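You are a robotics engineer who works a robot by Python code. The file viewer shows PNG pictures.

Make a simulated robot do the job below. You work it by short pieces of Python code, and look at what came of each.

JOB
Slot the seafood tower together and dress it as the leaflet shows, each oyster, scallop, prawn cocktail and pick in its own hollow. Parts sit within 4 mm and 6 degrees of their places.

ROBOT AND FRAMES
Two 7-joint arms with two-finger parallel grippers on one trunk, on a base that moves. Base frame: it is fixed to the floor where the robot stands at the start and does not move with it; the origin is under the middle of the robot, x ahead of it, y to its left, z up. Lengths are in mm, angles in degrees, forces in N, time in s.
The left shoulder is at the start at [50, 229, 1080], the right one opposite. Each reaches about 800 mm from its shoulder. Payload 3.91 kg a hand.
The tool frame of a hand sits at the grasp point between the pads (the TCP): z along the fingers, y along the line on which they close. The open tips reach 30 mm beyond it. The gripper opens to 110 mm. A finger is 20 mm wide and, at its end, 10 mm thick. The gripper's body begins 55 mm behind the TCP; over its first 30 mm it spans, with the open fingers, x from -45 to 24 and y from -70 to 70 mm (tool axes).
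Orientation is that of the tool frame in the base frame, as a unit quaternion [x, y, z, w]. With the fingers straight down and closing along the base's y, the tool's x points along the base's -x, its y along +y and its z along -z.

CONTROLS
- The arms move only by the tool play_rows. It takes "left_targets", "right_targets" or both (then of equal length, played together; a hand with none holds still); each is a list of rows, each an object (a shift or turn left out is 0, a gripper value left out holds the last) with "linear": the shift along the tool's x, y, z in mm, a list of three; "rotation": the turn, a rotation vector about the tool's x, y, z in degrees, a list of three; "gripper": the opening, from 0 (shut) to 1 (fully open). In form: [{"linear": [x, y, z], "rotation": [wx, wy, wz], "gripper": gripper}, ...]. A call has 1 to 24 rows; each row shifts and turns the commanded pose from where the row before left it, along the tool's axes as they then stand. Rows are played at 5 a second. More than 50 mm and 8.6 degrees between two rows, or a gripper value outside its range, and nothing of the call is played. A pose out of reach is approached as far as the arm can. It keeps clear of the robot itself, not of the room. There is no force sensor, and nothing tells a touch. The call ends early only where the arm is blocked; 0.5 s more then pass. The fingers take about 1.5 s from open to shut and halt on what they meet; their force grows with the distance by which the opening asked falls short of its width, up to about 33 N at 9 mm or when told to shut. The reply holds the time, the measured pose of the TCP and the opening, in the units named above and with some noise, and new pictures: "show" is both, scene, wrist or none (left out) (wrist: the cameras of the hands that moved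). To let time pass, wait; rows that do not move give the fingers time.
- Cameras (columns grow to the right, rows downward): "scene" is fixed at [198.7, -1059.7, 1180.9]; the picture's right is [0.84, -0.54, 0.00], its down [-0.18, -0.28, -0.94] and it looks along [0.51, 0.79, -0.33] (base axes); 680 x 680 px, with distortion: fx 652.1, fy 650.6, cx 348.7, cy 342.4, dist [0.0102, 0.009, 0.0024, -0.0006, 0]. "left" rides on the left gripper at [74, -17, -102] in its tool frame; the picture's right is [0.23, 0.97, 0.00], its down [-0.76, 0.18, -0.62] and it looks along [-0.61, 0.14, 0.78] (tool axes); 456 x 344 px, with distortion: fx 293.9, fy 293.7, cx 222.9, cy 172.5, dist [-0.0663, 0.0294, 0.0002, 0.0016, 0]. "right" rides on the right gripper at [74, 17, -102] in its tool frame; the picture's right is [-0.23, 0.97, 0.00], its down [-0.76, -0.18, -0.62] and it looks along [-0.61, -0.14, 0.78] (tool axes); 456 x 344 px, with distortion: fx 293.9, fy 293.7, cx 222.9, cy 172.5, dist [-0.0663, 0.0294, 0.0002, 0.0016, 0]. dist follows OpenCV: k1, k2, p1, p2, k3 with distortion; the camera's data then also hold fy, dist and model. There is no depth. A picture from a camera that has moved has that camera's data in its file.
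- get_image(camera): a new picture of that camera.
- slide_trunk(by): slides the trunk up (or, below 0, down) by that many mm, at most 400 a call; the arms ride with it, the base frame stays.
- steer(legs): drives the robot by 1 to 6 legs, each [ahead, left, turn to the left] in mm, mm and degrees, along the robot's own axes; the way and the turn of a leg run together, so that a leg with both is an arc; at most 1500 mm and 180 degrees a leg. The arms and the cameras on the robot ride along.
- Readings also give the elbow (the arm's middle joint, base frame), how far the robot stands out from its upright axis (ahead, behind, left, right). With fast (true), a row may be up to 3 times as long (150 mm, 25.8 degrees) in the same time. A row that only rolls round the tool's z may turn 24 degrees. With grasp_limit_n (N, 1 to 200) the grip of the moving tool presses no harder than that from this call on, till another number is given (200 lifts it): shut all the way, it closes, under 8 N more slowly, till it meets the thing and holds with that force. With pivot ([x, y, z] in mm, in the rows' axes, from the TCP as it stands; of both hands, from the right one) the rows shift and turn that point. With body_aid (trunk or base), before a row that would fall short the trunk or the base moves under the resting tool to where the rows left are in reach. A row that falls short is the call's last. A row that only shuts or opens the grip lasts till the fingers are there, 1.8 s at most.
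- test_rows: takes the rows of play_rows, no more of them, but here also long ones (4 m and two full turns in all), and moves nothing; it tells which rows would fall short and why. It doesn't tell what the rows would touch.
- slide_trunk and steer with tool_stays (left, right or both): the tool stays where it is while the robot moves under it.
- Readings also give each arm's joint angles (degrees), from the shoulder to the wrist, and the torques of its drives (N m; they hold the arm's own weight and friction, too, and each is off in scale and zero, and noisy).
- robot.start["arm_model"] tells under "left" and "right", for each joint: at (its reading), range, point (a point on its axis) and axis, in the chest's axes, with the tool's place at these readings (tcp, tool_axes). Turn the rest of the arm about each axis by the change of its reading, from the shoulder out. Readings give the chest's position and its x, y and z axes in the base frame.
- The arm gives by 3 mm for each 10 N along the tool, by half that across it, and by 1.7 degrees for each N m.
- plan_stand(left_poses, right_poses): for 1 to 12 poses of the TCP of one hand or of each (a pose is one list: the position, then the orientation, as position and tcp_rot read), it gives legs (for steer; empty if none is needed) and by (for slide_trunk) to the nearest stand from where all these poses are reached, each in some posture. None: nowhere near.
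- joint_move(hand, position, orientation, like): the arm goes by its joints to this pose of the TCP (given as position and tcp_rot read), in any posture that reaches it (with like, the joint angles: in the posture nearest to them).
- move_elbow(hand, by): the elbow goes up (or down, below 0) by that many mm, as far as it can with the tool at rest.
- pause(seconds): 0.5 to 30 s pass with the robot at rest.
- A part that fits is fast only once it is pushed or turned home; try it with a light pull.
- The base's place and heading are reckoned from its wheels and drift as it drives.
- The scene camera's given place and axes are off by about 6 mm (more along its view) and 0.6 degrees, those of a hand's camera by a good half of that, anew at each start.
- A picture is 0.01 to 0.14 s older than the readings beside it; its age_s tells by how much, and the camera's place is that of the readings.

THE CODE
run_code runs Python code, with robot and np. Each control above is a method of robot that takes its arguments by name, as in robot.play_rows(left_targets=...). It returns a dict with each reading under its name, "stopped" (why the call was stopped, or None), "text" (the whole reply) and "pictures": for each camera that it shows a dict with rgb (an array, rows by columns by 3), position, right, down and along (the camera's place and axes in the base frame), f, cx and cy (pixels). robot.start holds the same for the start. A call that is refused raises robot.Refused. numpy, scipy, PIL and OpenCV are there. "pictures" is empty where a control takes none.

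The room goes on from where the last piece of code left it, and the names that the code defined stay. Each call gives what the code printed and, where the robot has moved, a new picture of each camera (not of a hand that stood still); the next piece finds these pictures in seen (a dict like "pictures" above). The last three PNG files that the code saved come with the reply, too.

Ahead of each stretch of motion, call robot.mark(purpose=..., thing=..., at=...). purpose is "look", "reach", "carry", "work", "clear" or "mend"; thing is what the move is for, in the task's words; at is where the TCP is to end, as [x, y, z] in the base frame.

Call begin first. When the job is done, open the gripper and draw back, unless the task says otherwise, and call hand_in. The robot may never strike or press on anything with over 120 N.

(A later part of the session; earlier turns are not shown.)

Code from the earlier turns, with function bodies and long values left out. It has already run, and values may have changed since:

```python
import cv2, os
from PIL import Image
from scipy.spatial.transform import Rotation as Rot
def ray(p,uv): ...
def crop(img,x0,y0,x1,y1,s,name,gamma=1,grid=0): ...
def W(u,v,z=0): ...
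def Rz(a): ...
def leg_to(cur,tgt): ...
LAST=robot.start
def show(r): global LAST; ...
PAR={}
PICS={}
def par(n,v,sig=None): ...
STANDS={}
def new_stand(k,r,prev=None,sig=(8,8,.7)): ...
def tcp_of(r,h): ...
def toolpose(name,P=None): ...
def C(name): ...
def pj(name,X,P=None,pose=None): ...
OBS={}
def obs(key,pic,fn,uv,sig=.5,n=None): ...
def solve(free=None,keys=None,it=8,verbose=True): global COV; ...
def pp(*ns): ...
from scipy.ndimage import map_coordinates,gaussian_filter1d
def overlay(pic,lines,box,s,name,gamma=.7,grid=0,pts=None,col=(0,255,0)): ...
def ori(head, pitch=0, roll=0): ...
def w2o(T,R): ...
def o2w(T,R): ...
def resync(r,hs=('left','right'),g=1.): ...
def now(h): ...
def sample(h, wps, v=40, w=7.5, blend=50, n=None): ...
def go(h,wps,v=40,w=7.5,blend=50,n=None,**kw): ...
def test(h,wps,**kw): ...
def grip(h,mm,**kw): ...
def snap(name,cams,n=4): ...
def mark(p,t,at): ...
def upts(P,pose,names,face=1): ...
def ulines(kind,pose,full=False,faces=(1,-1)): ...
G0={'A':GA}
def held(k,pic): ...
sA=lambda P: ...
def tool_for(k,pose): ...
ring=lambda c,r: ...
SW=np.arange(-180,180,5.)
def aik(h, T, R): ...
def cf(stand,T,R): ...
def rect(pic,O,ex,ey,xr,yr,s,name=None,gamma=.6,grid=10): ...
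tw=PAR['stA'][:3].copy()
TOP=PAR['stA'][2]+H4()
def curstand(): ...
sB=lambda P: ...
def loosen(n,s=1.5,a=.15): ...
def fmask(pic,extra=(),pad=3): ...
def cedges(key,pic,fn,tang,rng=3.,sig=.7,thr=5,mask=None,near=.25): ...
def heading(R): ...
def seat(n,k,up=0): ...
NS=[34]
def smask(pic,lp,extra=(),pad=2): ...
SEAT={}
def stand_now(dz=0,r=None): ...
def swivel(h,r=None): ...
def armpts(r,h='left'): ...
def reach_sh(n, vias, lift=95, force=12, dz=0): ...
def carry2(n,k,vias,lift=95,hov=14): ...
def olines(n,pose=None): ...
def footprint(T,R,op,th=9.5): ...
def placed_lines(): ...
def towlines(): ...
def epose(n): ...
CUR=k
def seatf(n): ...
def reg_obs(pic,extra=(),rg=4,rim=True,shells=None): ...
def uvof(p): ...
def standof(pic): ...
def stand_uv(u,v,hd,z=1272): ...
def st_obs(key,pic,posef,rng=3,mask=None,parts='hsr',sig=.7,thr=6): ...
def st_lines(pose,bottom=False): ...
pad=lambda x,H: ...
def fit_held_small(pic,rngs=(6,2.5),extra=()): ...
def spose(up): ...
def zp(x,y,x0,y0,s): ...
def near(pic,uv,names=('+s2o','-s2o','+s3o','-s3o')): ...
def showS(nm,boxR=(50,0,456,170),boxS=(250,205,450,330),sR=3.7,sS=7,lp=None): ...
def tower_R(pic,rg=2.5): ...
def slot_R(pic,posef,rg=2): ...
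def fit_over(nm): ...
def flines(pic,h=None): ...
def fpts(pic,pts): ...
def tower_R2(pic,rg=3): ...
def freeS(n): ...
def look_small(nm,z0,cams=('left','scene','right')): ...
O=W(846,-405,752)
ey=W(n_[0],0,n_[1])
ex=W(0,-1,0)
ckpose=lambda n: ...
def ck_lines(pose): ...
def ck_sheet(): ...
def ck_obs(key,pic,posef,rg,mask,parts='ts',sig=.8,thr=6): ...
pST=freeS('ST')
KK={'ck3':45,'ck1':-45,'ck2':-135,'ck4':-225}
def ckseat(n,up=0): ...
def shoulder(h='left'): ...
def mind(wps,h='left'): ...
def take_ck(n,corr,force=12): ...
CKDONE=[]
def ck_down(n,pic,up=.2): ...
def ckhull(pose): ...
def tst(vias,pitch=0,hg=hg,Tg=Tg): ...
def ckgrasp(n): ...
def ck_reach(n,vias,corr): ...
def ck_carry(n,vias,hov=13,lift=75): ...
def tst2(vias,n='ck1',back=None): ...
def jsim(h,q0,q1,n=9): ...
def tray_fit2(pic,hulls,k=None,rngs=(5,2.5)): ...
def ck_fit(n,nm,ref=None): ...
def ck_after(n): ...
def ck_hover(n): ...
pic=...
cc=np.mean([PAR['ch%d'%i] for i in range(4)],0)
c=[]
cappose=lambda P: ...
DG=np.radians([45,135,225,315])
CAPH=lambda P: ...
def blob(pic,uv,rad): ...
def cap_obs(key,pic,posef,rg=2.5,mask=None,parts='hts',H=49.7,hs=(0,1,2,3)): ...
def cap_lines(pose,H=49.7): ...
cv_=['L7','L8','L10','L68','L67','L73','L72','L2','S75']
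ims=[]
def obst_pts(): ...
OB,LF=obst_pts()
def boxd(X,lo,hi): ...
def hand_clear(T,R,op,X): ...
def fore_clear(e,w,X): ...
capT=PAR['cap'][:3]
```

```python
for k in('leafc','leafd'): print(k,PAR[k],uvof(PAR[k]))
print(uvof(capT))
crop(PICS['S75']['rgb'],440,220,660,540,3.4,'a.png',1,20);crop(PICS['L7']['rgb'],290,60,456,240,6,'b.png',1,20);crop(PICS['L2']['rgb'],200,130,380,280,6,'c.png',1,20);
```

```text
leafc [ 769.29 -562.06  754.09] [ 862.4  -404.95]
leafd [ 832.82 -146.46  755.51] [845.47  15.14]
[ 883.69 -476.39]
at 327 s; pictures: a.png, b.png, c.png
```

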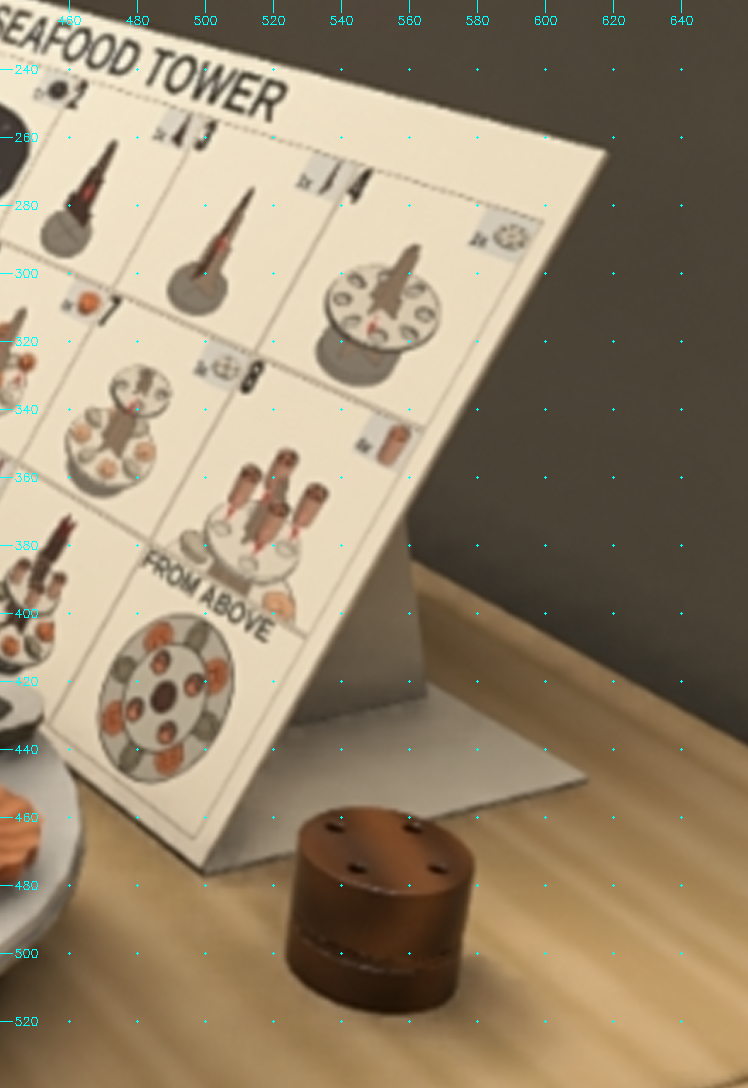

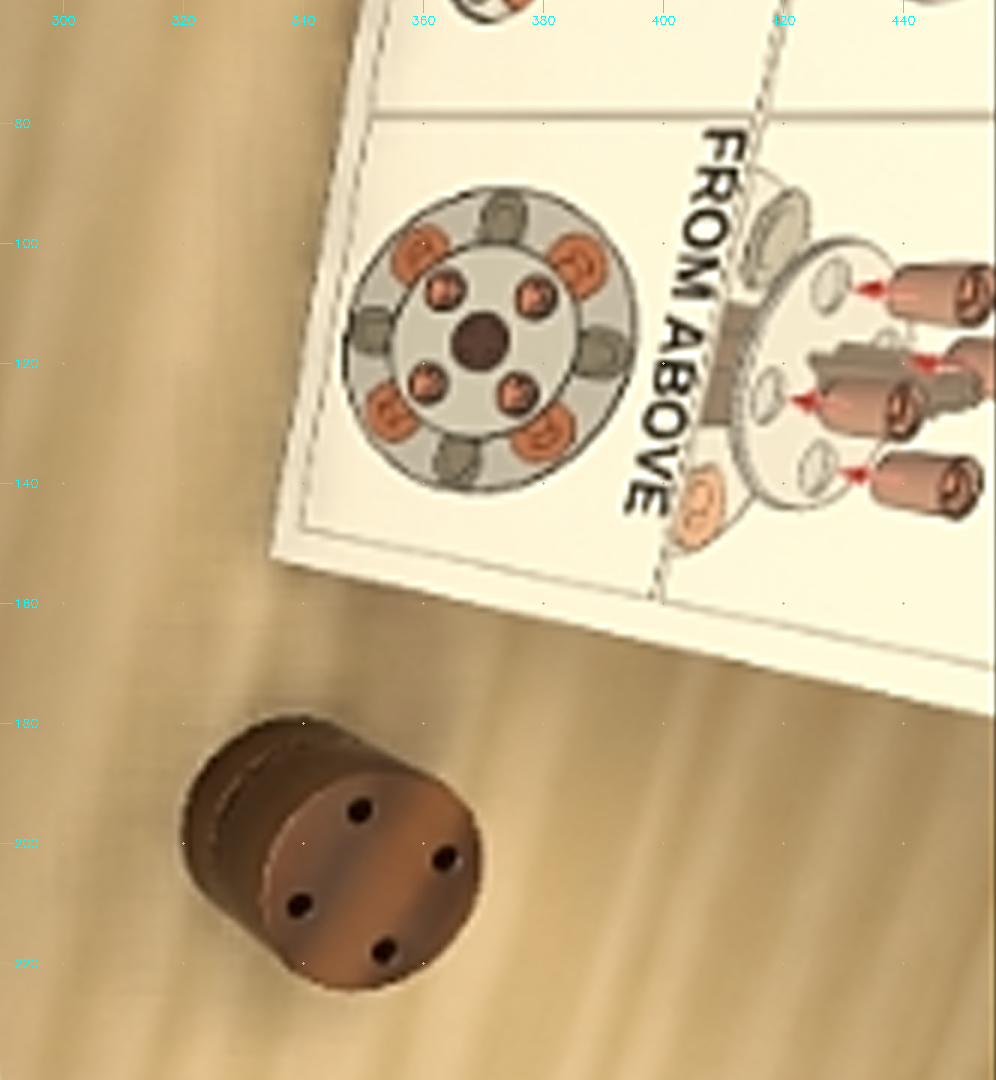

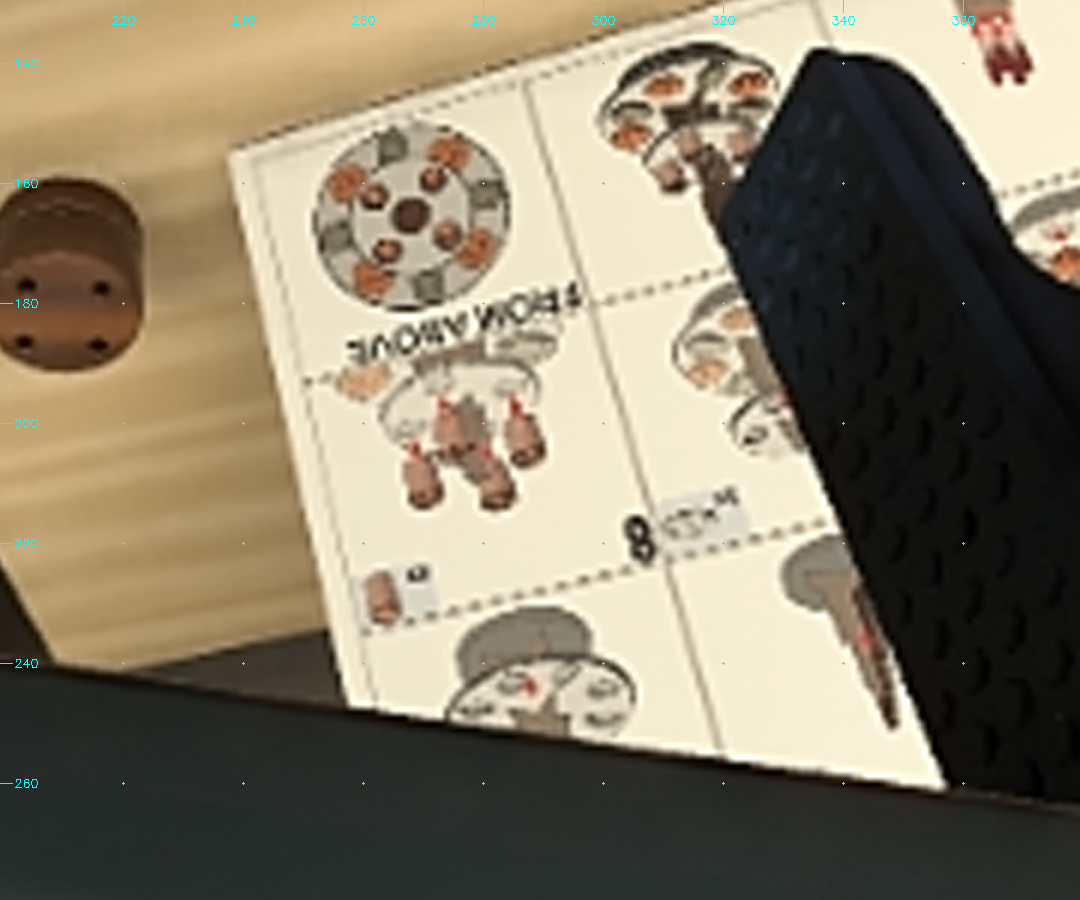

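```python
a_,b_=PAR['leafc'],PAR['leafd'];ew=(b_-a_)*[1,1,0];ew/=np.linalg.norm(ew);cam=C('S75');dr=ray(cam,np.array([[618.,264.]]))[0];top=cam['position']+dr*((a_-cam['position'])@ew)/(dr@ew);print(top,uvof(top),np.linalg.norm(top-a_))
LF=np.array([a_+(top-a_)*s+ew*x for s in np.linspace(0,1,40) for x in(0,10,25,45,70,100,150,200,300,420)])
overlay('L2',[[a_,top]],(200,130,380,280),4,'c.png',1);overlay('L7',[[a_,a_+(top-a_)*.6]],(290,60,456,240),4,'b.png',1)
res=[]
for h in range(-130,41,10):
    for p in range(0,36,5):
        for flip in(1,0):
            R_=ori(h+180,-p) if flip else ori(h,p);T_=capT-[0,0,4]
            cl=min(hand_clear(T_+[0,0,z],R_,70,LF) for z in(0,30,60));co=hand_clear(T_,R_,70,OB)
            res.append((min(cl,co),h,p,flip,round(cl),round(co),np.round(uvof(T_-R_[:,2]*190)).tolist()))
for p in range(0,36,5):
    for flip in(1,0): print([x[1:] for x in sorted([x for x in res if x[2]==p and x[3]==flip],key=lambda x:-x[0])[:3]])
```

```text
[ 918.41 -584.86 1016.81] [1013.13 -398.87] 302.94869366947813
[(-120, 0, 1, 35, 53, [884.0, -476.0]), (-130, 0, 1, 34, 53, [884.0, -476.0]), (-110, 0, 1, 33, 47, [884.0, -476.0])]
[(-100, 0, 0, 47, 49, [884.0, -476.0]), (-90, 0, 0, 40, 51, [884.0, -476.0]), (-110, 0, 0, 34, 50, [884.0, -476.0])]
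[(-120, 5, 1, 29, 53, [889.0, -461.0]), (-130, 5, 1, 28, 53, [892.0, -462.0]), (-110, 5, 1, 28, 46, [886.0, -460.0])]
[(-100, 5, 0, 39, 47, [883.0, -460.0]), (40, 5, 0, 34, 48, [873.0, -489.0]), (-90, 5, 0, 32, 47, [881.0, -460.0])]
[(-120, 10, 1, 24, 53, [894.0, -445.0]), (-130, 10, 1, 23, 53, [900.0, -448.0]), (-40, 10, 1, 22, 53, [855.0, -460.0])]
[(40, 10, 0, 32, 47, [863.0, -502.0]), (-100, 10, 0, 31, 45, [883.0, -443.0]), (30, 10, 0, 25, 44, [859.0, -498.0])]
[(40, 15, 1, 27, 41, [853.0, -515.0]), (-10, 15, 1, 22, 34, [835.0, -477.0]), (-40, 15, 1, 22, 48, [841.0, -453.0])]
[(40, 15, 0, 30, 46, [853.0, -515.0]), (30, 15, 0, 24, 42, [847.0, -509.0]), (-100, 15, 0, 21, 43, [883.0, -427.0])]
[(40, 20, 1, 28, 39, [843.0, -527.0]), (-10, 20, 1, 22, 29, [819.0, -478.0]), (30, 20, 1, 22, 31, [835.0, -519.0])]
[(40, 20, 0, 28, 44, [843.0, -527.0]), (30, 20, 0, 22, 40, [835.0, -519.0]), (0, 20, 0, 20, 24, [820.0, -489.0])]
[(40, 25, 1, 27, 38, [833.0, -539.0]), (-10, 25, 1, 22, 23, [803.0, -478.0]), (-20, 25, 1, 22, 29, [804.0, -464.0])]
[(40, 25, 0, 27, 42, [833.0, -539.0]), (30, 25, 0, 21, 38, [823.0, -529.0]), (10, 25, 0, 19, 35, [809.0, -505.0])]
[(40, 30, 1, 25, 38, [824.0, -550.0]), (-20, 30, 1, 22, 22, [790.0, -462.0]), (-30, 30, 1, 21, 27, [794.0, -445.0])]
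[(40, 30, 0, 25, 40, [824.0, -550.0]), (30, 30, 0, 20, 35, [812.0, -539.0]), (10, 30, 0, 18, 29, [795.0, -510.0])]
[(40, 35, 1, 25, 38, [815.0, -561.0]), (30, 35, 1, 18, 26, [801.0, -548.0]), (20, 35, 1, 17, 16, [790.0, -533.0])]
[(40, 35, 0, 25, 39, [815.0, -561.0]), (30, 35, 0, 18, 32, [801.0, -548.0]), (10, 35, 0, 18, 24, [782.0, -515.0])]
at 327 s; pictures: c.png, b.png
```

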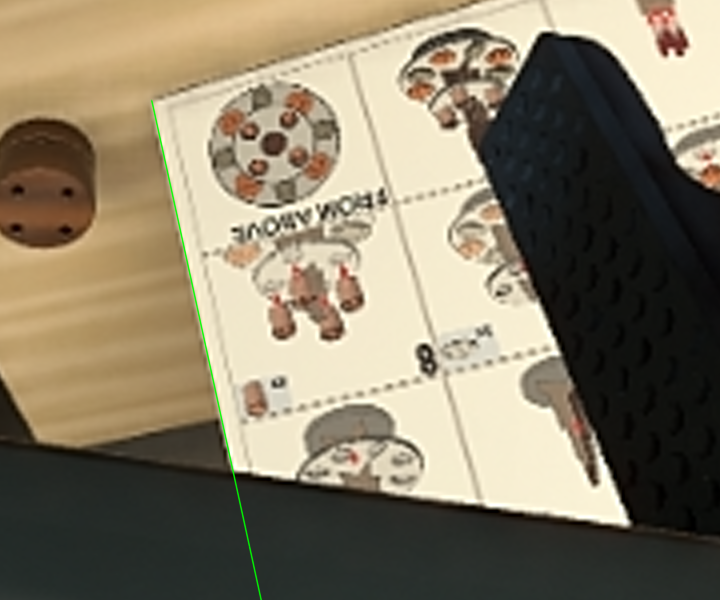

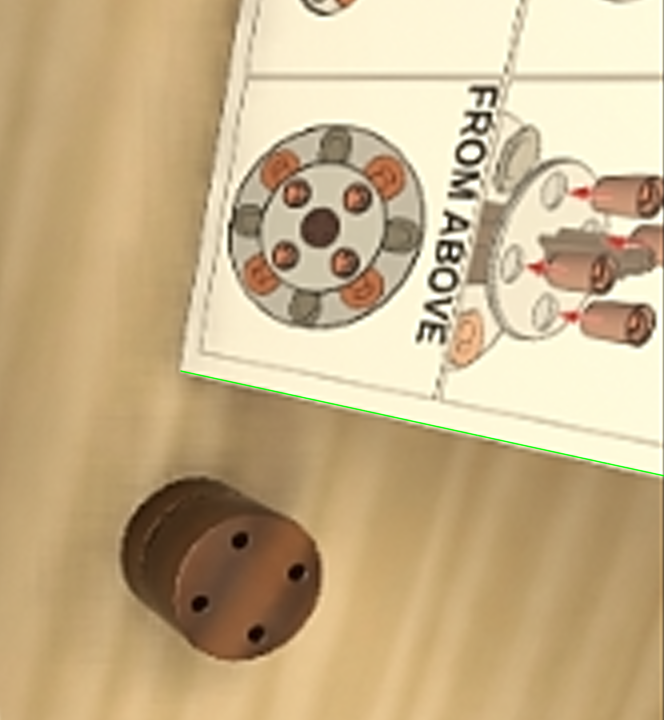

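```python
OB2=OB[::2];out=[]
oris=[(h,p,1) for h in(-50,-40,-30,-20) for p in(10,15,20,25,30)]+[(-100,0,0),(-100,5,0),(-100,10,0),(-90,5,0),(-120,0,1),(-110,10,1)]
HC={}
for h,p,flip in oris:
    R_=ori(h+180,-p) if flip else ori(h,p);T_=capT-[0,0,3];HC[h,p,flip]=(R_,T_,min(hand_clear(T_+[0,0,z],R_,68,LF) for z in(0,30,60)),hand_clear(T_,R_,68,OB))
for u in(175,):
  for v in(-220,-260,-300,-340):
    for hd in(-60,-70,-80):
      for z in(1270,1210):
        S=stand_uv(u,v,hd,z);best=[]
        for key,(R_,T_,cl,co) in HC.items():
            t,r_=cf(S,T_,R_);a=aik('left',t,r_)
            if not a: continue
            q,m,E=a[0];fs=[];ms=[]
            for sw in(80,100): i=list(SW).index(sw);e=Rz(S[2])@E[i]+[S[0],S[1],S[3]];fs.append(fore_clear(e,T_-R_[:,2]*190,OB2));ms.append(m[i])
            best.append((round(min(cl,co,fs[0],min(ms))),key,round(cl),round(co),np.round(fs).tolist(),round(min(ms))))
        if best: print((u,v,hd,z),sorted(best)[::-1][:2])
```

```text
(175, -220, -60, 1210) [(11, (-30, 25, 1), 22, 36, [11.0, 20.0], 21), (11, (-40, 25, 1), 21, 35, [11.0, 21.0], 21)]
(175, -220, -70, 1270) [(22, (-30, 25, 1), 22, 36, [25.0, 35.0], 25), (21, (-40, 25, 1), 21, 35, [24.0, 34.0], 23)]
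(175, -220, -70, 1210) [(23, (-20, 15, 1), 23, 43, [31.0, 44.0], 27), (22, (-20, 20, 1), 23, 37, [22.0, 38.0], 34)]
(175, -220, -80, 1270) [(23, (-20, 25, 1), 23, 30, [27.0, 39.0], 39), (23, (-20, 20, 1), 23, 37, [37.0, 50.0], 34)]
(175, -220, -80, 1210) [(30, (-100, 10, 0), 31, 45, [48.0, 64.0], 30), (26, (-90, 5, 0), 32, 47, [47.0, 63.0], 26)]
(175, -260, -60, 1270) [(15, (-30, 25, 1), 22, 36, [16.0, 22.0], 15), (15, (-40, 25, 1), 21, 35, [24.0, 31.0], 15)]
(175, -260, -60, 1210) [(21, (-20, 20, 1), 23, 37, [21.0, 34.0], 27), (20, (-30, 20, 1), 22, 43, [20.0, 34.0], 30)]
(175, -260, -70, 1270) [(23, (-20, 25, 1), 23, 30, [26.0, 36.0], 35), (23, (-20, 20, 1), 23, 37, [34.0, 46.0], 30)]
(175, -260, -70, 1210) [(24, (-100, 10, 0), 31, 45, [45.0, 58.0], 24), (23, (-20, 15, 1), 23, 43, [30.0, 49.0], 40)]
(175, -260, -80, 1270) [(23, (-20, 25, 1), 23, 30, [26.0, 41.0], 48), (23, (-20, 20, 1), 23, 37, [36.0, 53.0], 44)]
(175, -260, -80, 1210) [(36, (-100, 5, 0), 39, 48, [48.0, 68.0], 36), (32, (-90, 5, 0), 32, 47, [47.0, 68.0], 38)]
(175, -300, -60, 1270) [(22, (-30, 25, 1), 22, 36, [23.0, 36.0], 31), (22, (-30, 20, 1), 22, 43, [29.0, 38.0], 24)]
(175, -300, -60, 1210) [(23, (-20, 15, 1), 23, 43, [28.0, 45.0], 33), (22, (-20, 10, 1), 22, 48, [33.0, 44.0], 25)]
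(175, -300, -70, 1270) [(23, (-20, 25, 1), 23, 30, [25.0, 38.0], 45), (23, (-20, 20, 1), 23, 37, [35.0, 50.0], 40)]
(175, -300, -70, 1210) [(32, (-90, 5, 0), 32, 47, [45.0, 64.0], 33), (31, (-100, 10, 0), 31, 45, [44.0, 64.0], 35)]
(175, -300, -80, 1270) [(31, (-100, 10, 0), 31, 45, [59.0, 76.0], 32), (30, (-90, 5, 0), 32, 47, [58.0, 74.0], 30)]
(175, -300, -80, 1210) [(41, (-100, 0, 0), 48, 49, [47.0, 72.0], 41), (39, (-100, 5, 0), 39, 48, [46.0, 71.0], 44)]
(175, -340, -60, 1270) [(23, (-20, 20, 1), 23, 37, [27.0, 41.0], 34), (23, (-20, 15, 1), 23, 43, [30.0, 43.0], 27)]
(175, -340, -60, 1210) [(26, (-100, 10, 0), 31, 45, [41.0, 57.0], 26), (24, (-90, 5, 0), 32, 47, [41.0, 51.0], 24)]
(175, -340, -70, 1270) [(26, (-100, 10, 0), 31, 45, [55.0, 69.0], 26), (25, (-90, 5, 0), 32, 47, [49.0, 64.0], 25)]
(175, -340, -70, 1210) [(39, (-100, 5, 0), 39, 48, [44.0, 67.0], 40), (37, (-100, 0, 0), 48, 49, [46.0, 67.0], 37)]
(175, -340, -80, 1270) [(37, (-100, 5, 0), 39, 48, [56.0, 76.0], 37), (34, (-100, 0, 0), 48, 49, [50.0, 71.0], 34)]
(175, -340, -80, 1210) [(42, (-100, 0, 0), 48, 49, [44.0, 73.0], 42), (39, (-100, 5, 0), 39, 48, [43.0, 71.0], 46)]
at 327 s; pictures: none, as the robot has not moved
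```

```python
def drive2(u,v,hd,stays):
    global CUR
    cur=[LAST['chest position'][0],LAST['chest position'][1],np.degrees(np.arctan2(LAST['chest axes'][0][1],LAST['chest axes'][0][0]))]
    t,R=w2o(W(u,v),Rz(hd));lg=leg_to(cur,[t[0],t[1],np.degrees(np.arctan2(R[1,0],R[0,0]))]);print(lg)
    r=robot.steer(legs=[lg],tool_stays=stays);show(r);resync(r)
    k=max(STANDS)+1;new_stand(k,r,CUR,sig=(4,4,.5));CUR=k;return r
mark('reach','cap',capT-[0,0,3]);drive2(173,-265,-70,'both')
snap('76',['left','scene','right'],4);NS[0]=76;Ts,Rs=pST(PAR);sm_=ring([0,0,0],98)@Rs.T+Ts;sm_=np.vstack([sm_,sm_-[0,0,10]]);hulls=[ckhull(ckseat(m)) for m in CKDONE]
for rg in(7,4,2.5):
    ks=reg_obs('L76',[sm_]+hulls,rg,rim=False)+ck_obs('c76','L76',lambda P:(ckseat('ck4')[0]+Rz(118.7)@[.5,-1.5,-1.5],np.eye(3)),rg,fmask('L76'),'t')
    solve(free=['st%d'%CUR,'p_L76'],keys=ks,verbose=False)
pp('st%d'%CUR,'p_L76');print(uvof(curstand()[0]),curstand(),swivel('left'))
SL=[l for n,k in SEAT.items() for l in olines(n,seat(n,k))]
overlay('L76',SL+st_lines(pST(PAR))[2:],(0,0,456,260),2.5,'a.png',1);overlay('R76',towlines()+st_lines(pST(PAR))[2:3],(0,0,456,260),2.5,'b.png',.7);
```

```text
[24.353738832424472, -41.39495577804248, -26.153008412801654]
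stopped None
time 331.3
left_position [585.7, -558.5, 1023.5]
left_tcp_rot [0.857, -0.516, 0.001, 0.001]
left_gripper_width 55.2
left_joint angles [64.7, 72.8, -70.9, 109.7, 81.4, -87.4, -135.6]
left_joint torques [9.68, 3.84, 5.45, 0.66, 0.03, 0.33, -0.08]
left_elbow [652.2, -264.2, 1225.9]
right_position [344.6, -507.2, 971.5]
right_tcp_rot [0.444, -0.55, 0.551, -0.444]
right_gripper_width 109.7
right_joint angles [24.9, 19.2, -91.5, 108.0, -68.4, -32.4, 3.2]
right_joint torques [6.64, -5.69, 3.92, 5.67, -0.77, -0.16, -0.11]
right_elbow [-122.1, -564.1, 996.8]
trunk travel left (down, up) [-490.0, 13.0]
robot x, y, heading [111.3, -290.8, -70.5]
stands out [504.0, 295.0, 585.0, 363.0]
chest position [111.4, -293.7, 1269.8]
L76 cam-tcp [-0.38 -1.36 -0.41] [-0.03  0.    0.08]
R76 cam-tcp [2.03 1.86 0.79] [ 0.08 -0.02 -0.11]
st10 [ 6.19 -0.14  0.56] +- [0.94 1.49 0.16]
p_L76 [ 0.03 -0.04 -0.21  0.08  0.02 -0.01] +- [0.59 0.59 0.4  0.08 0.07 0.1 ]
[ 171.49 -266.01] (array([ 117.59, -293.84, 1269.8 ]), np.float64(-70.05019137296868)) (np.float64(7.496997820620564), 0, np.float64(85.0))
at 331 s; pictures: scene, a.png, b.png
```

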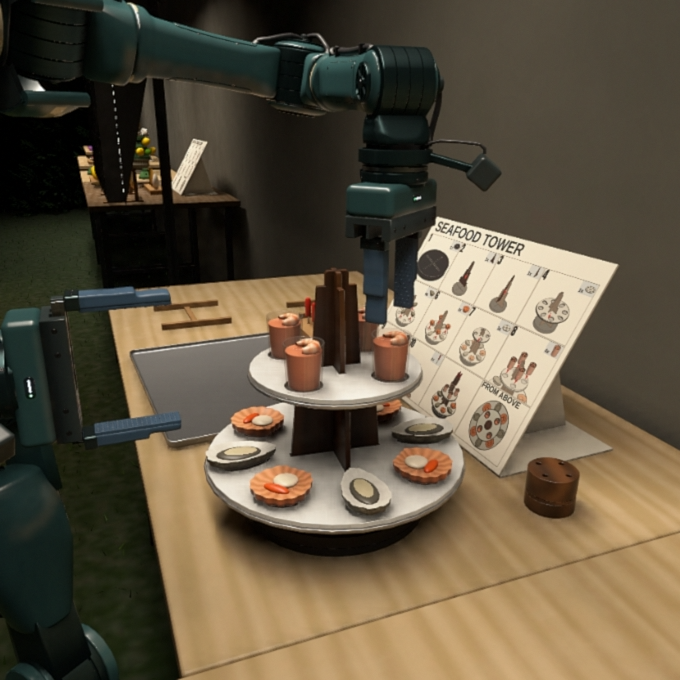

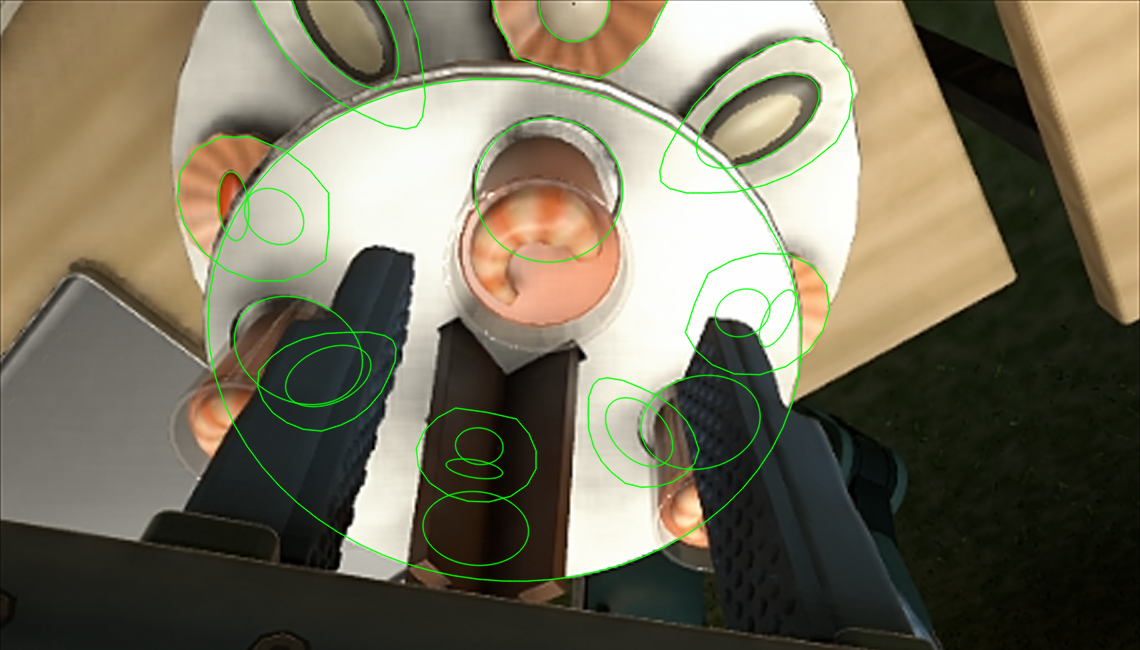

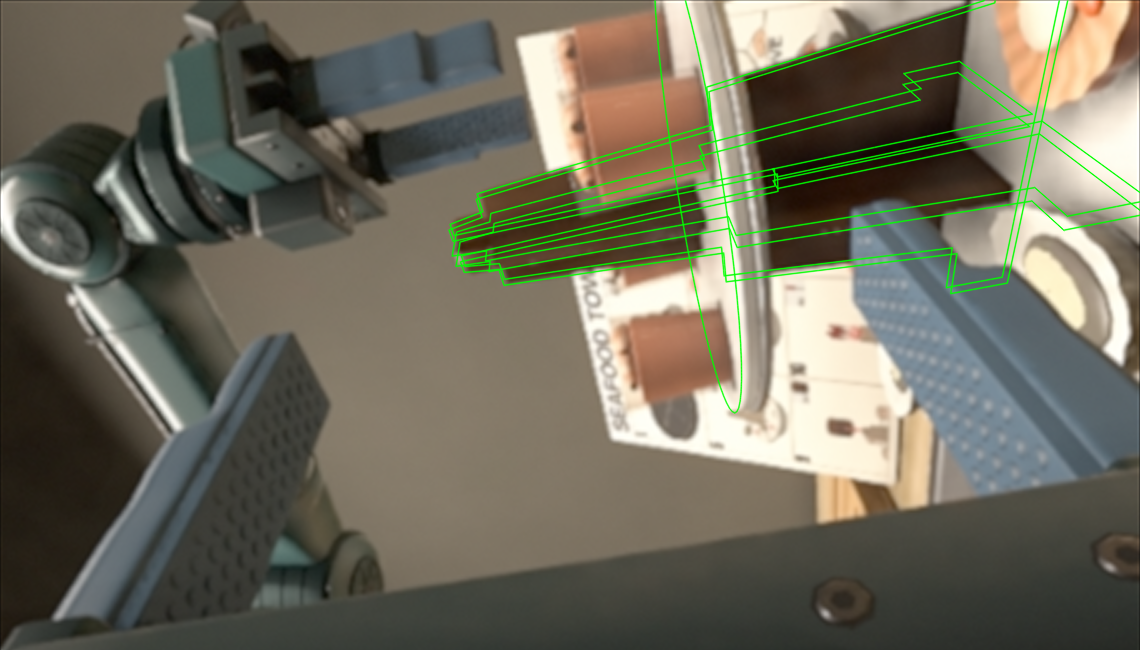

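```python
def path_clear(wps,X=None,sws=(70,85,100)):
    ps=sample('left',wps,v=25);st=stand_now();out=[]
    for T_,R_,g_ in ps:
        T_,R_=o2w(T_,R_);t,r_=cf(st,T_,R_);a=aik('left',t,r_);f=[]
        if a:
            for sw in sws: e=Rz(st[2])@a[0][2][list(SW).index(sw)]+[st[0],st[1],st[3]];f.append(fore_clear(e,T_-R_[:,2]*190,OB))
        out.append([hand_clear(T_,R_,g_*110,OB),hand_clear(T_,R_,g_*110,LF)]+(f or [-1]*len(sws)))
    return np.round(np.array(out).min(0)),np.round(out[-1])
Rg=ori(-205,-20);Tg=capT-[0,0,3];opc=70/110
wps=[(np.array([690,-615,1005.]),ori(-218,-10),opc),(Tg+[-8,0,130],Rg,opc),(Tg+[0,0,55],Rg,opc)]
print(path_clear(wps),path_clear(wps+[(Tg,Rg)]))
if 'every' in test('left',wps+[(Tg,Rg)]):
    go('left',wps,v=[36,36,26],blend=40,quiet=True);snap('77',['left','scene'],4);NS[0]=77;loosen('L77',2,.12)
    print(LAST['left_joint angles'],swivel('left'));p=armpts(LAST);print('forearm',fore_clear(p[3],p[5],OB),'after',fore_clear(p[3]-[0,0,20],p[5]-[0,0,55],OB))
    overlay('L77',cap_lines(cappose(PAR),48),(0,0,456,260),2.5,'a.png',.8)
```

```text
(array([18., 25., 58., 71., 81.]), array([66., 25., 58., 71., 81.])) (array([18., 21., 28., 39., 47.]), array([40., 21., 28., 39., 47.]))
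11 rows: every row is in reach
L77 cam-tcp [ 1.66 -0.38 -0.34] [-0.1   0.17  0.07]
[54.3, 50.0, -74.8, 54.2, 60.7, -54.3, -122.2] (np.float64(7.51375376536798), 0, np.float64(90.0))
forearm 75.38700266626417 after 46.857721188450526
at 334 s; pictures: scene, left, a.png
```

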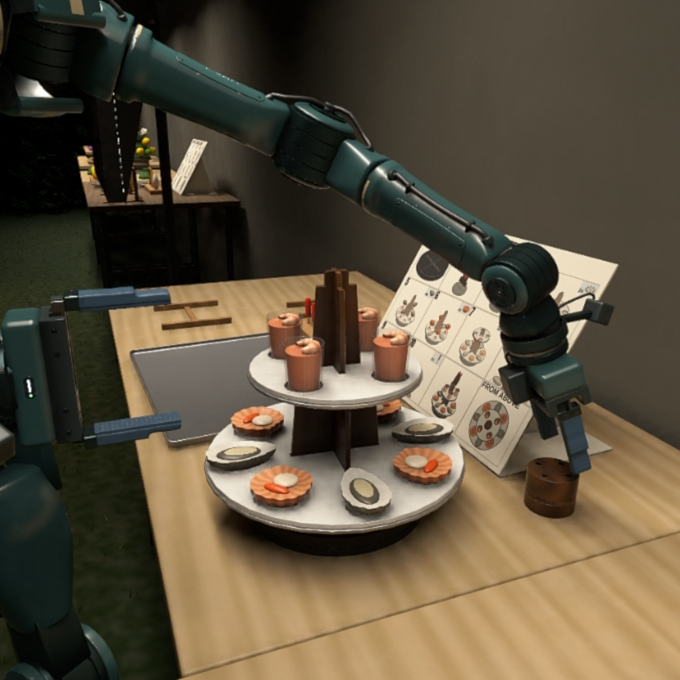

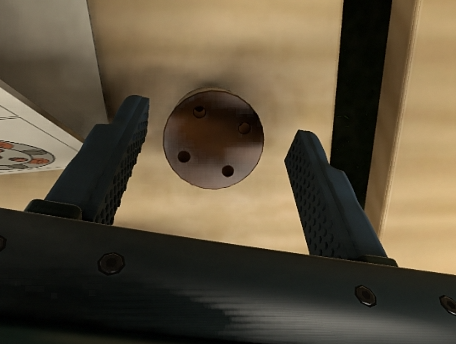

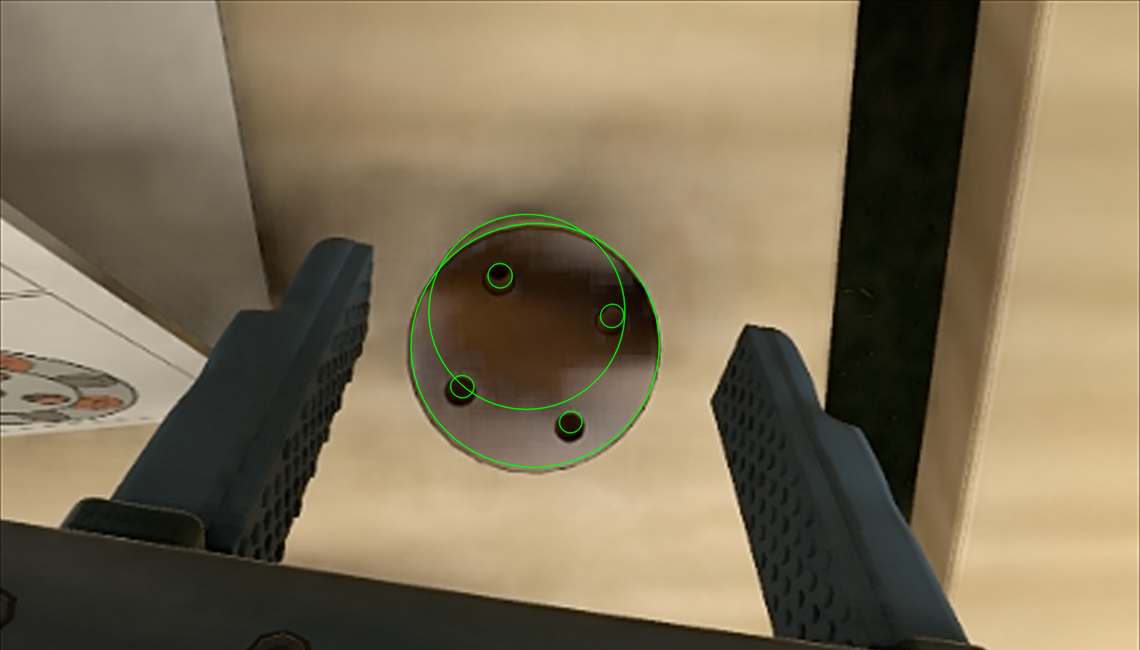

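```python
CH=48.
for rg in(3,2):
    ks=cap_obs('capL77','L77',cappose,rg,fmask('L77'),'ht',CH);solve(free=['p_L77'],keys=ks,verbose=False)
pp('p_L77');Tc_=now('left')[0]-toolpose('L77')[0];print(Tc_)
Tg=capT-[0,0,3]-Rz(-25)[:,0]*4
go('left',[(Tg+Tc_*[1,1,.5],Rg)],v=15,quiet=True);p=armpts(LAST);print('forearm',fore_clear(p[3],p[5],OB))
r=grip('left',0,grasp_limit_n=25,quiet=True);print('width',r['left_gripper_width'])
T,R=o2w(*tcp_of(r,'left'));To,Ro=cappose(PAR);t=R.T@(To-T);t[1]=0;G0['C']=(t,R.T@Ro);par('gC',np.zeros(6),[2,2,2,1.2,1.2,3])
capseat=lambda up:(np.r_[tw[:2],785.34+231.2+CH+up],Rz(-16.3))
Tt,Rt=tool_for('C',capseat(16.3+25));Rt=ori(heading(Rt),-20);T0=now('left')[0];print(Tt,heading(Rt))
wps=[(T0+[0,0,70],Rg),(np.array([735,-625,1000.]),ori(-202,-20)),(np.array([660,-570,1105.]),ori(-195,-20)),(Tt,Rt)]
print(path_clear(wps[:3]),mind(wps))
if 50<r['left_gripper_width']<60 and 'every' in test('left',wps):
    mark('carry','cap',Tt-[0,0,41]);go('left',wps,v=[24,36,36,28],blend=35,quiet=True);print(LAST['left_joint angles'],LAST['left_gripper_width'])
    snap('78',['left','scene','right'],8);NS[0]=78
    q=pj('R78',held('C','L78')(PAR)[0]-[0,0,CH])[0].astype(int);crop(PICS['R78']['rgb'],q[0]-60,q[1]-45,q[0]+60,q[1]+45,10,'a.png',.45)
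    overlay('S78',cap_lines(held('C','L78')(PAR),CH),(280,170,400,300),7,'b.png',.6)
```

```text
p_L77 [-0.26 -0.35 -4.26 -0.01 -0.01 -0.01] +- [0.25 0.15 0.6  0.12 0.12 0.12]
[-0.97  0.64  4.75]
forearm 43.83516374342679
width 58.4
[ 559.8  -493.77 1105.47] 171.7379731715184
(array([41., 34., 36., 48., 57.]), array([110., 238., 191., 214., 223.])) (265, 568)
13 rows: every row is in reach
[67.7, 78.6, -63.2, 136.1, 72.0, -105.2, -65.6] 58.4
L78 cam-tcp [ 2.37 -0.8  -1.47] [ 0.16 -0.03  0.04]
R78 cam-tcp [2.1  1.41 0.66] [-0.05 -0.01 -0.19]
at 340 s; pictures: scene, left, a.png, b.png
```

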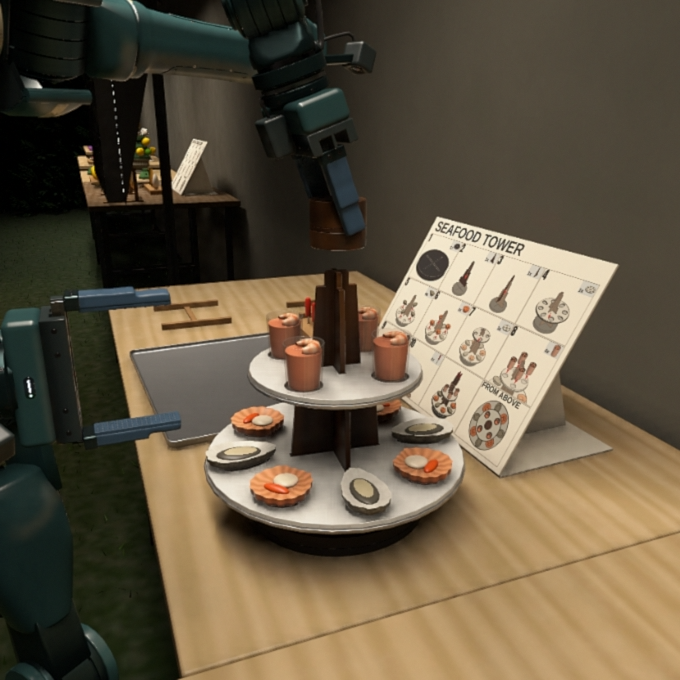

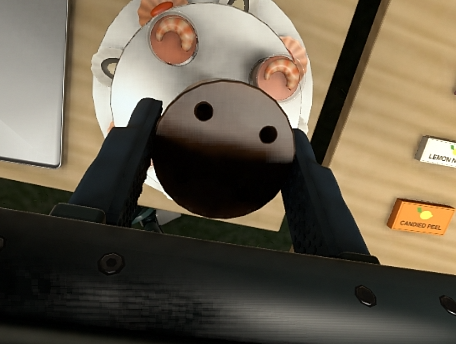

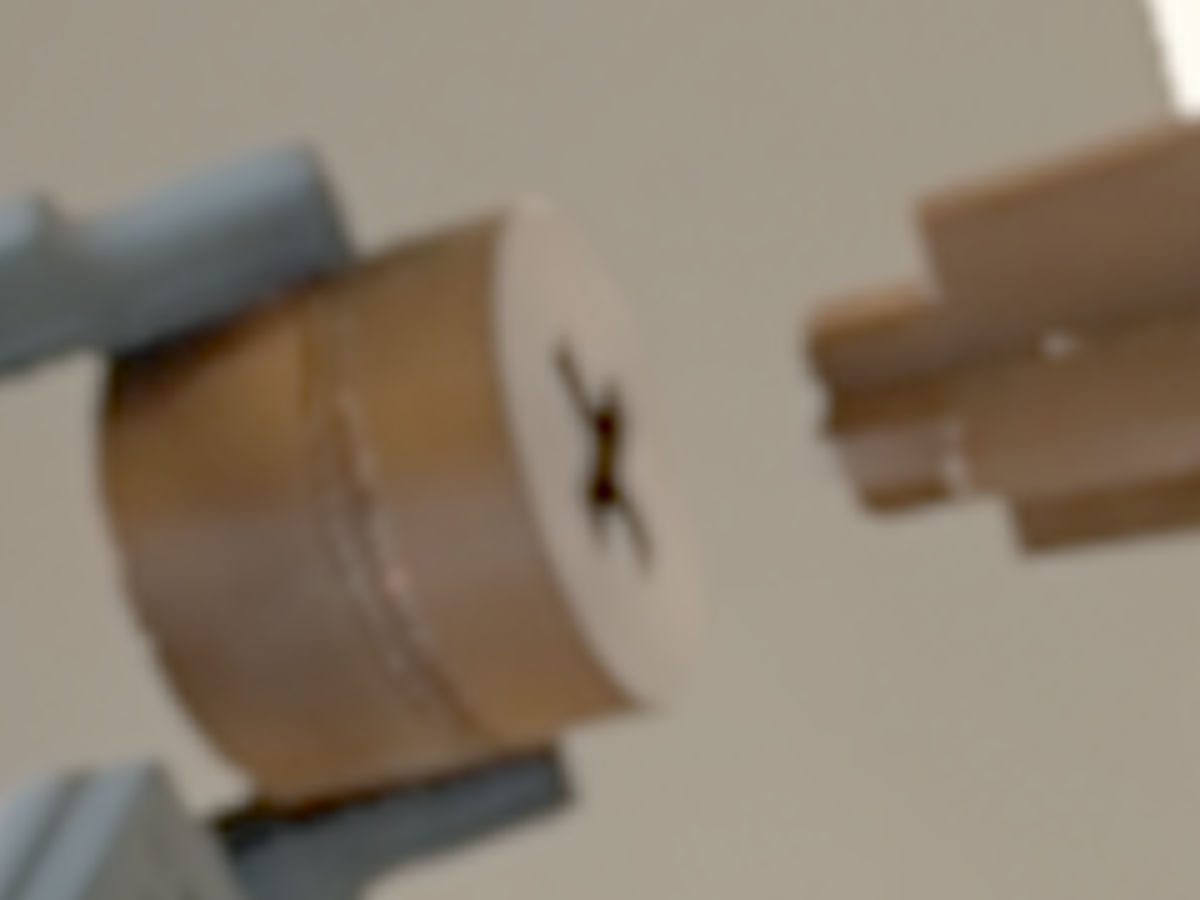

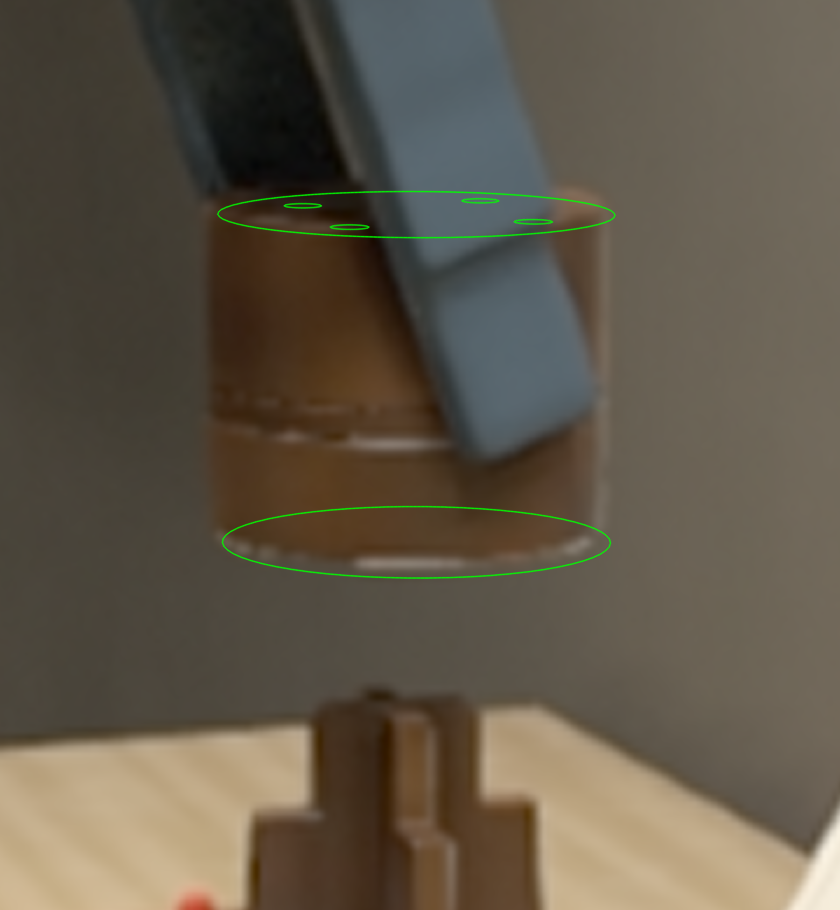

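```python
par('sock',[14.2,3.9],[2,.5]);par('capH',[48],[2])
def cross_lines(pose,z,l=None,w=None):
    T,R=pose;l=l or PAR['sock'][0];w=w or PAR['sock'][1]
    return [np.array([[-l,-w,z],[l,-w,z],[l,w,z],[-l,w,z],[-l,-w,z]])@Rz(a).T@R.T+T for a in(0,90)]
def tower_R3(pic,rg=2.5,top=True):
    ks=[];m=fmask(pic)
    def e(key,p,a,b,f,N,s0,s1):
        s=np.linspace(s0,s1,N)[:,None];fn=lambda P,d=0:(lambda x:x[0]+(x[1]-x[0])*(s+d))(upts(P,p(P),[a,b],f))
        cedges(key+pic,pic,fn,lambda P:fn(P,.01),rng=rg,mask=m,sig=.5,thr=2.5);ks.append(key+pic)
    e('ta',sA,'+s3o','+s2i',1,6,.06,.3);e('tb',sA,'-s3o','-s2i',-1,6,.06,.3);e('tc',sA,'+s2o','+s1i',1,4,.25,.5);e('td',sA,'-s2o','-s1i',-1,5,.25,.55)
    if top: e('te',sA,'+s3o','+s3i',1,3,.2,.6);e('tf',sA,'-s3o','-s3i',1,3,.2,.6)
    return [k for k in ks if k in OBS]
def fit_cap(nm,prev=None,hs=(0,1,2,3),bottomR=True):
    lp,sp,rp='L'+nm,'S'+nm,'R'+nm;hp=held('C',lp);loosen(lp,2,.12);loosen(rp,2.5,.15)
    if prev: PAR['p_'+lp][:]=PAR['p_L'+prev];PAR['p_'+rp][:]=PAR['p_R'+prev]
    for rg in(5,2.5): kr=tower_R3(rp,rg);solve(free=['p_'+rp],keys=kr,verbose=False)
    a=np.linspace(0,2*np.pi,40,endpoint=False)
    def f(P,e=0): T,R=hp(P);return np.c_[np.cos(a+e),np.sin(a+e),0*a]*P['capd'][0]@R.T+T
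    for rg in(7,3):
        cedges('cr'+lp,lp,f,lambda P:f(P,.01),rng=rg,mask=fmask(lp),thr=5);k1=['cr'+lp]+(cap_obs('hc'+lp,lp,hp,rg,fmask(lp),'h',CH,hs) if rg<5 else []);solve(free=['gC'],keys=k1,verbose=False)
    Ts,Rs=pST(PAR);sm_=ring([0,0,0],98)@Rs.T+Ts;sm_=np.vstack([sm_,sm_-[0,0,10]]);hulls=[ckhull(ckseat(m)) for m in CKDONE]+[np.vstack(cap_lines(hp(PAR),CH)[:2])]
    for rg in(3.5,2):
        k2=cap_obs('hc'+sp,sp,hp,rg,smask(sp,lp),'sb',CH)+cap_obs('hc'+rp,rp,hp,rg,smaskR(rp,lp),'s',CH)
        k3=st_obs('t'+lp,lp,pST,rg,fmask(lp,hulls),'r')
        solve(free=['gC','p_'+lp,'p_'+rp],keys=k1+k2+kr+k3,verbose=rg<3)
    T,R=hp(PAR);Ts,Rs=capseat(0);b=T-R[:,2]*CH;print('cap bottom vs tower top',Rs.T@(b-np.r_[tw[:2],TOP]),Rot.from_matrix(Rs.T@R).as_rotvec(degrees=True));pp('gC','p_'+lp,'p_'+rp)
    q=pj(rp,b)[0].astype(int);TL=[l[i:j] for l in towlines() for i,j in((4,len(l)-4),)]
    overlay(rp,cap_lines((T,R),CH)[:2]+cross_lines((T,R),-CH)+towlines(),(q[0]-55,q[1]-40,q[0]+65,q[1]+45),10,'a.png',.45)
    c=pj(sp,b)[0].astype(int);overlay(sp,cap_lines((T,R),CH)[:2]+ulines('B',sB(PAR)),(c[0]-55,c[1]-65,c[0]+55,c[1]+60),7,'b.png',.6)
    overlay(lp,cap_lines((T,R),CH)+st_lines(pST(PAR))[2:3],(90,0,340,230),4,'c.png',.5)
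def smaskR(pic,lp):
    d_=PICS[lp];w=d_['r']['left_gripper_width'];T,R=toolpose(lp)
    return fmask(pic,[np.array([[x,s*y,z] for x in(-10,10) for y in(w/2,w/2+13) for z in(28,-55)])@R.T+T for s in(1,-1)],pad=1)
uvh=pj('L78',CAPH(PAR)@held('C','L78')(PAR)[1].T+held('C','L78')(PAR)[0]);HS=[int(i) for i in np.argsort(uvh[:,1])[:2]];print(uvh,HS)
fit_cap('78',hs=HS)
```

```text
[[203.19 107.97]
 [181.43 170.86]
 [242.28 190.46]
 [266.96 131.27]] [0, 3]
rms px: {'crL78': 0.5, 'hcL78h': 0.65, 'hcS78s': 0.33, 'hcS78b': 0.33, 'hcR78s': 0.14, 'taR78': 0.02, 'tbR78': 0.25, 'tcR78': 0.23, 'tdR78': 0.49, 'teR78': 0.09, 'tfR78': 0.07, 'tL78r': 0.62}
cap bottom vs tower top [ 0.94 -0.18 27.33] [-0.18 -0.18 -0.95]
gC [-0.65 -0.2   2.    0.37  0.09 -0.4 ] +- [0.08 0.11 0.29 0.59 0.54 0.49]
p_L78 [-0.73  1.16  0.99  0.01 -0.06  0.  ] +- [0.37 0.42 0.36 0.1  0.1  0.12]
p_R78 [-2.97  0.4   1.39  0.16  0.02  0.04] +- [1.29 0.55 0.65 0.09 0.14 0.14]
at 340 s; pictures: a.png, b.png, c.png
```

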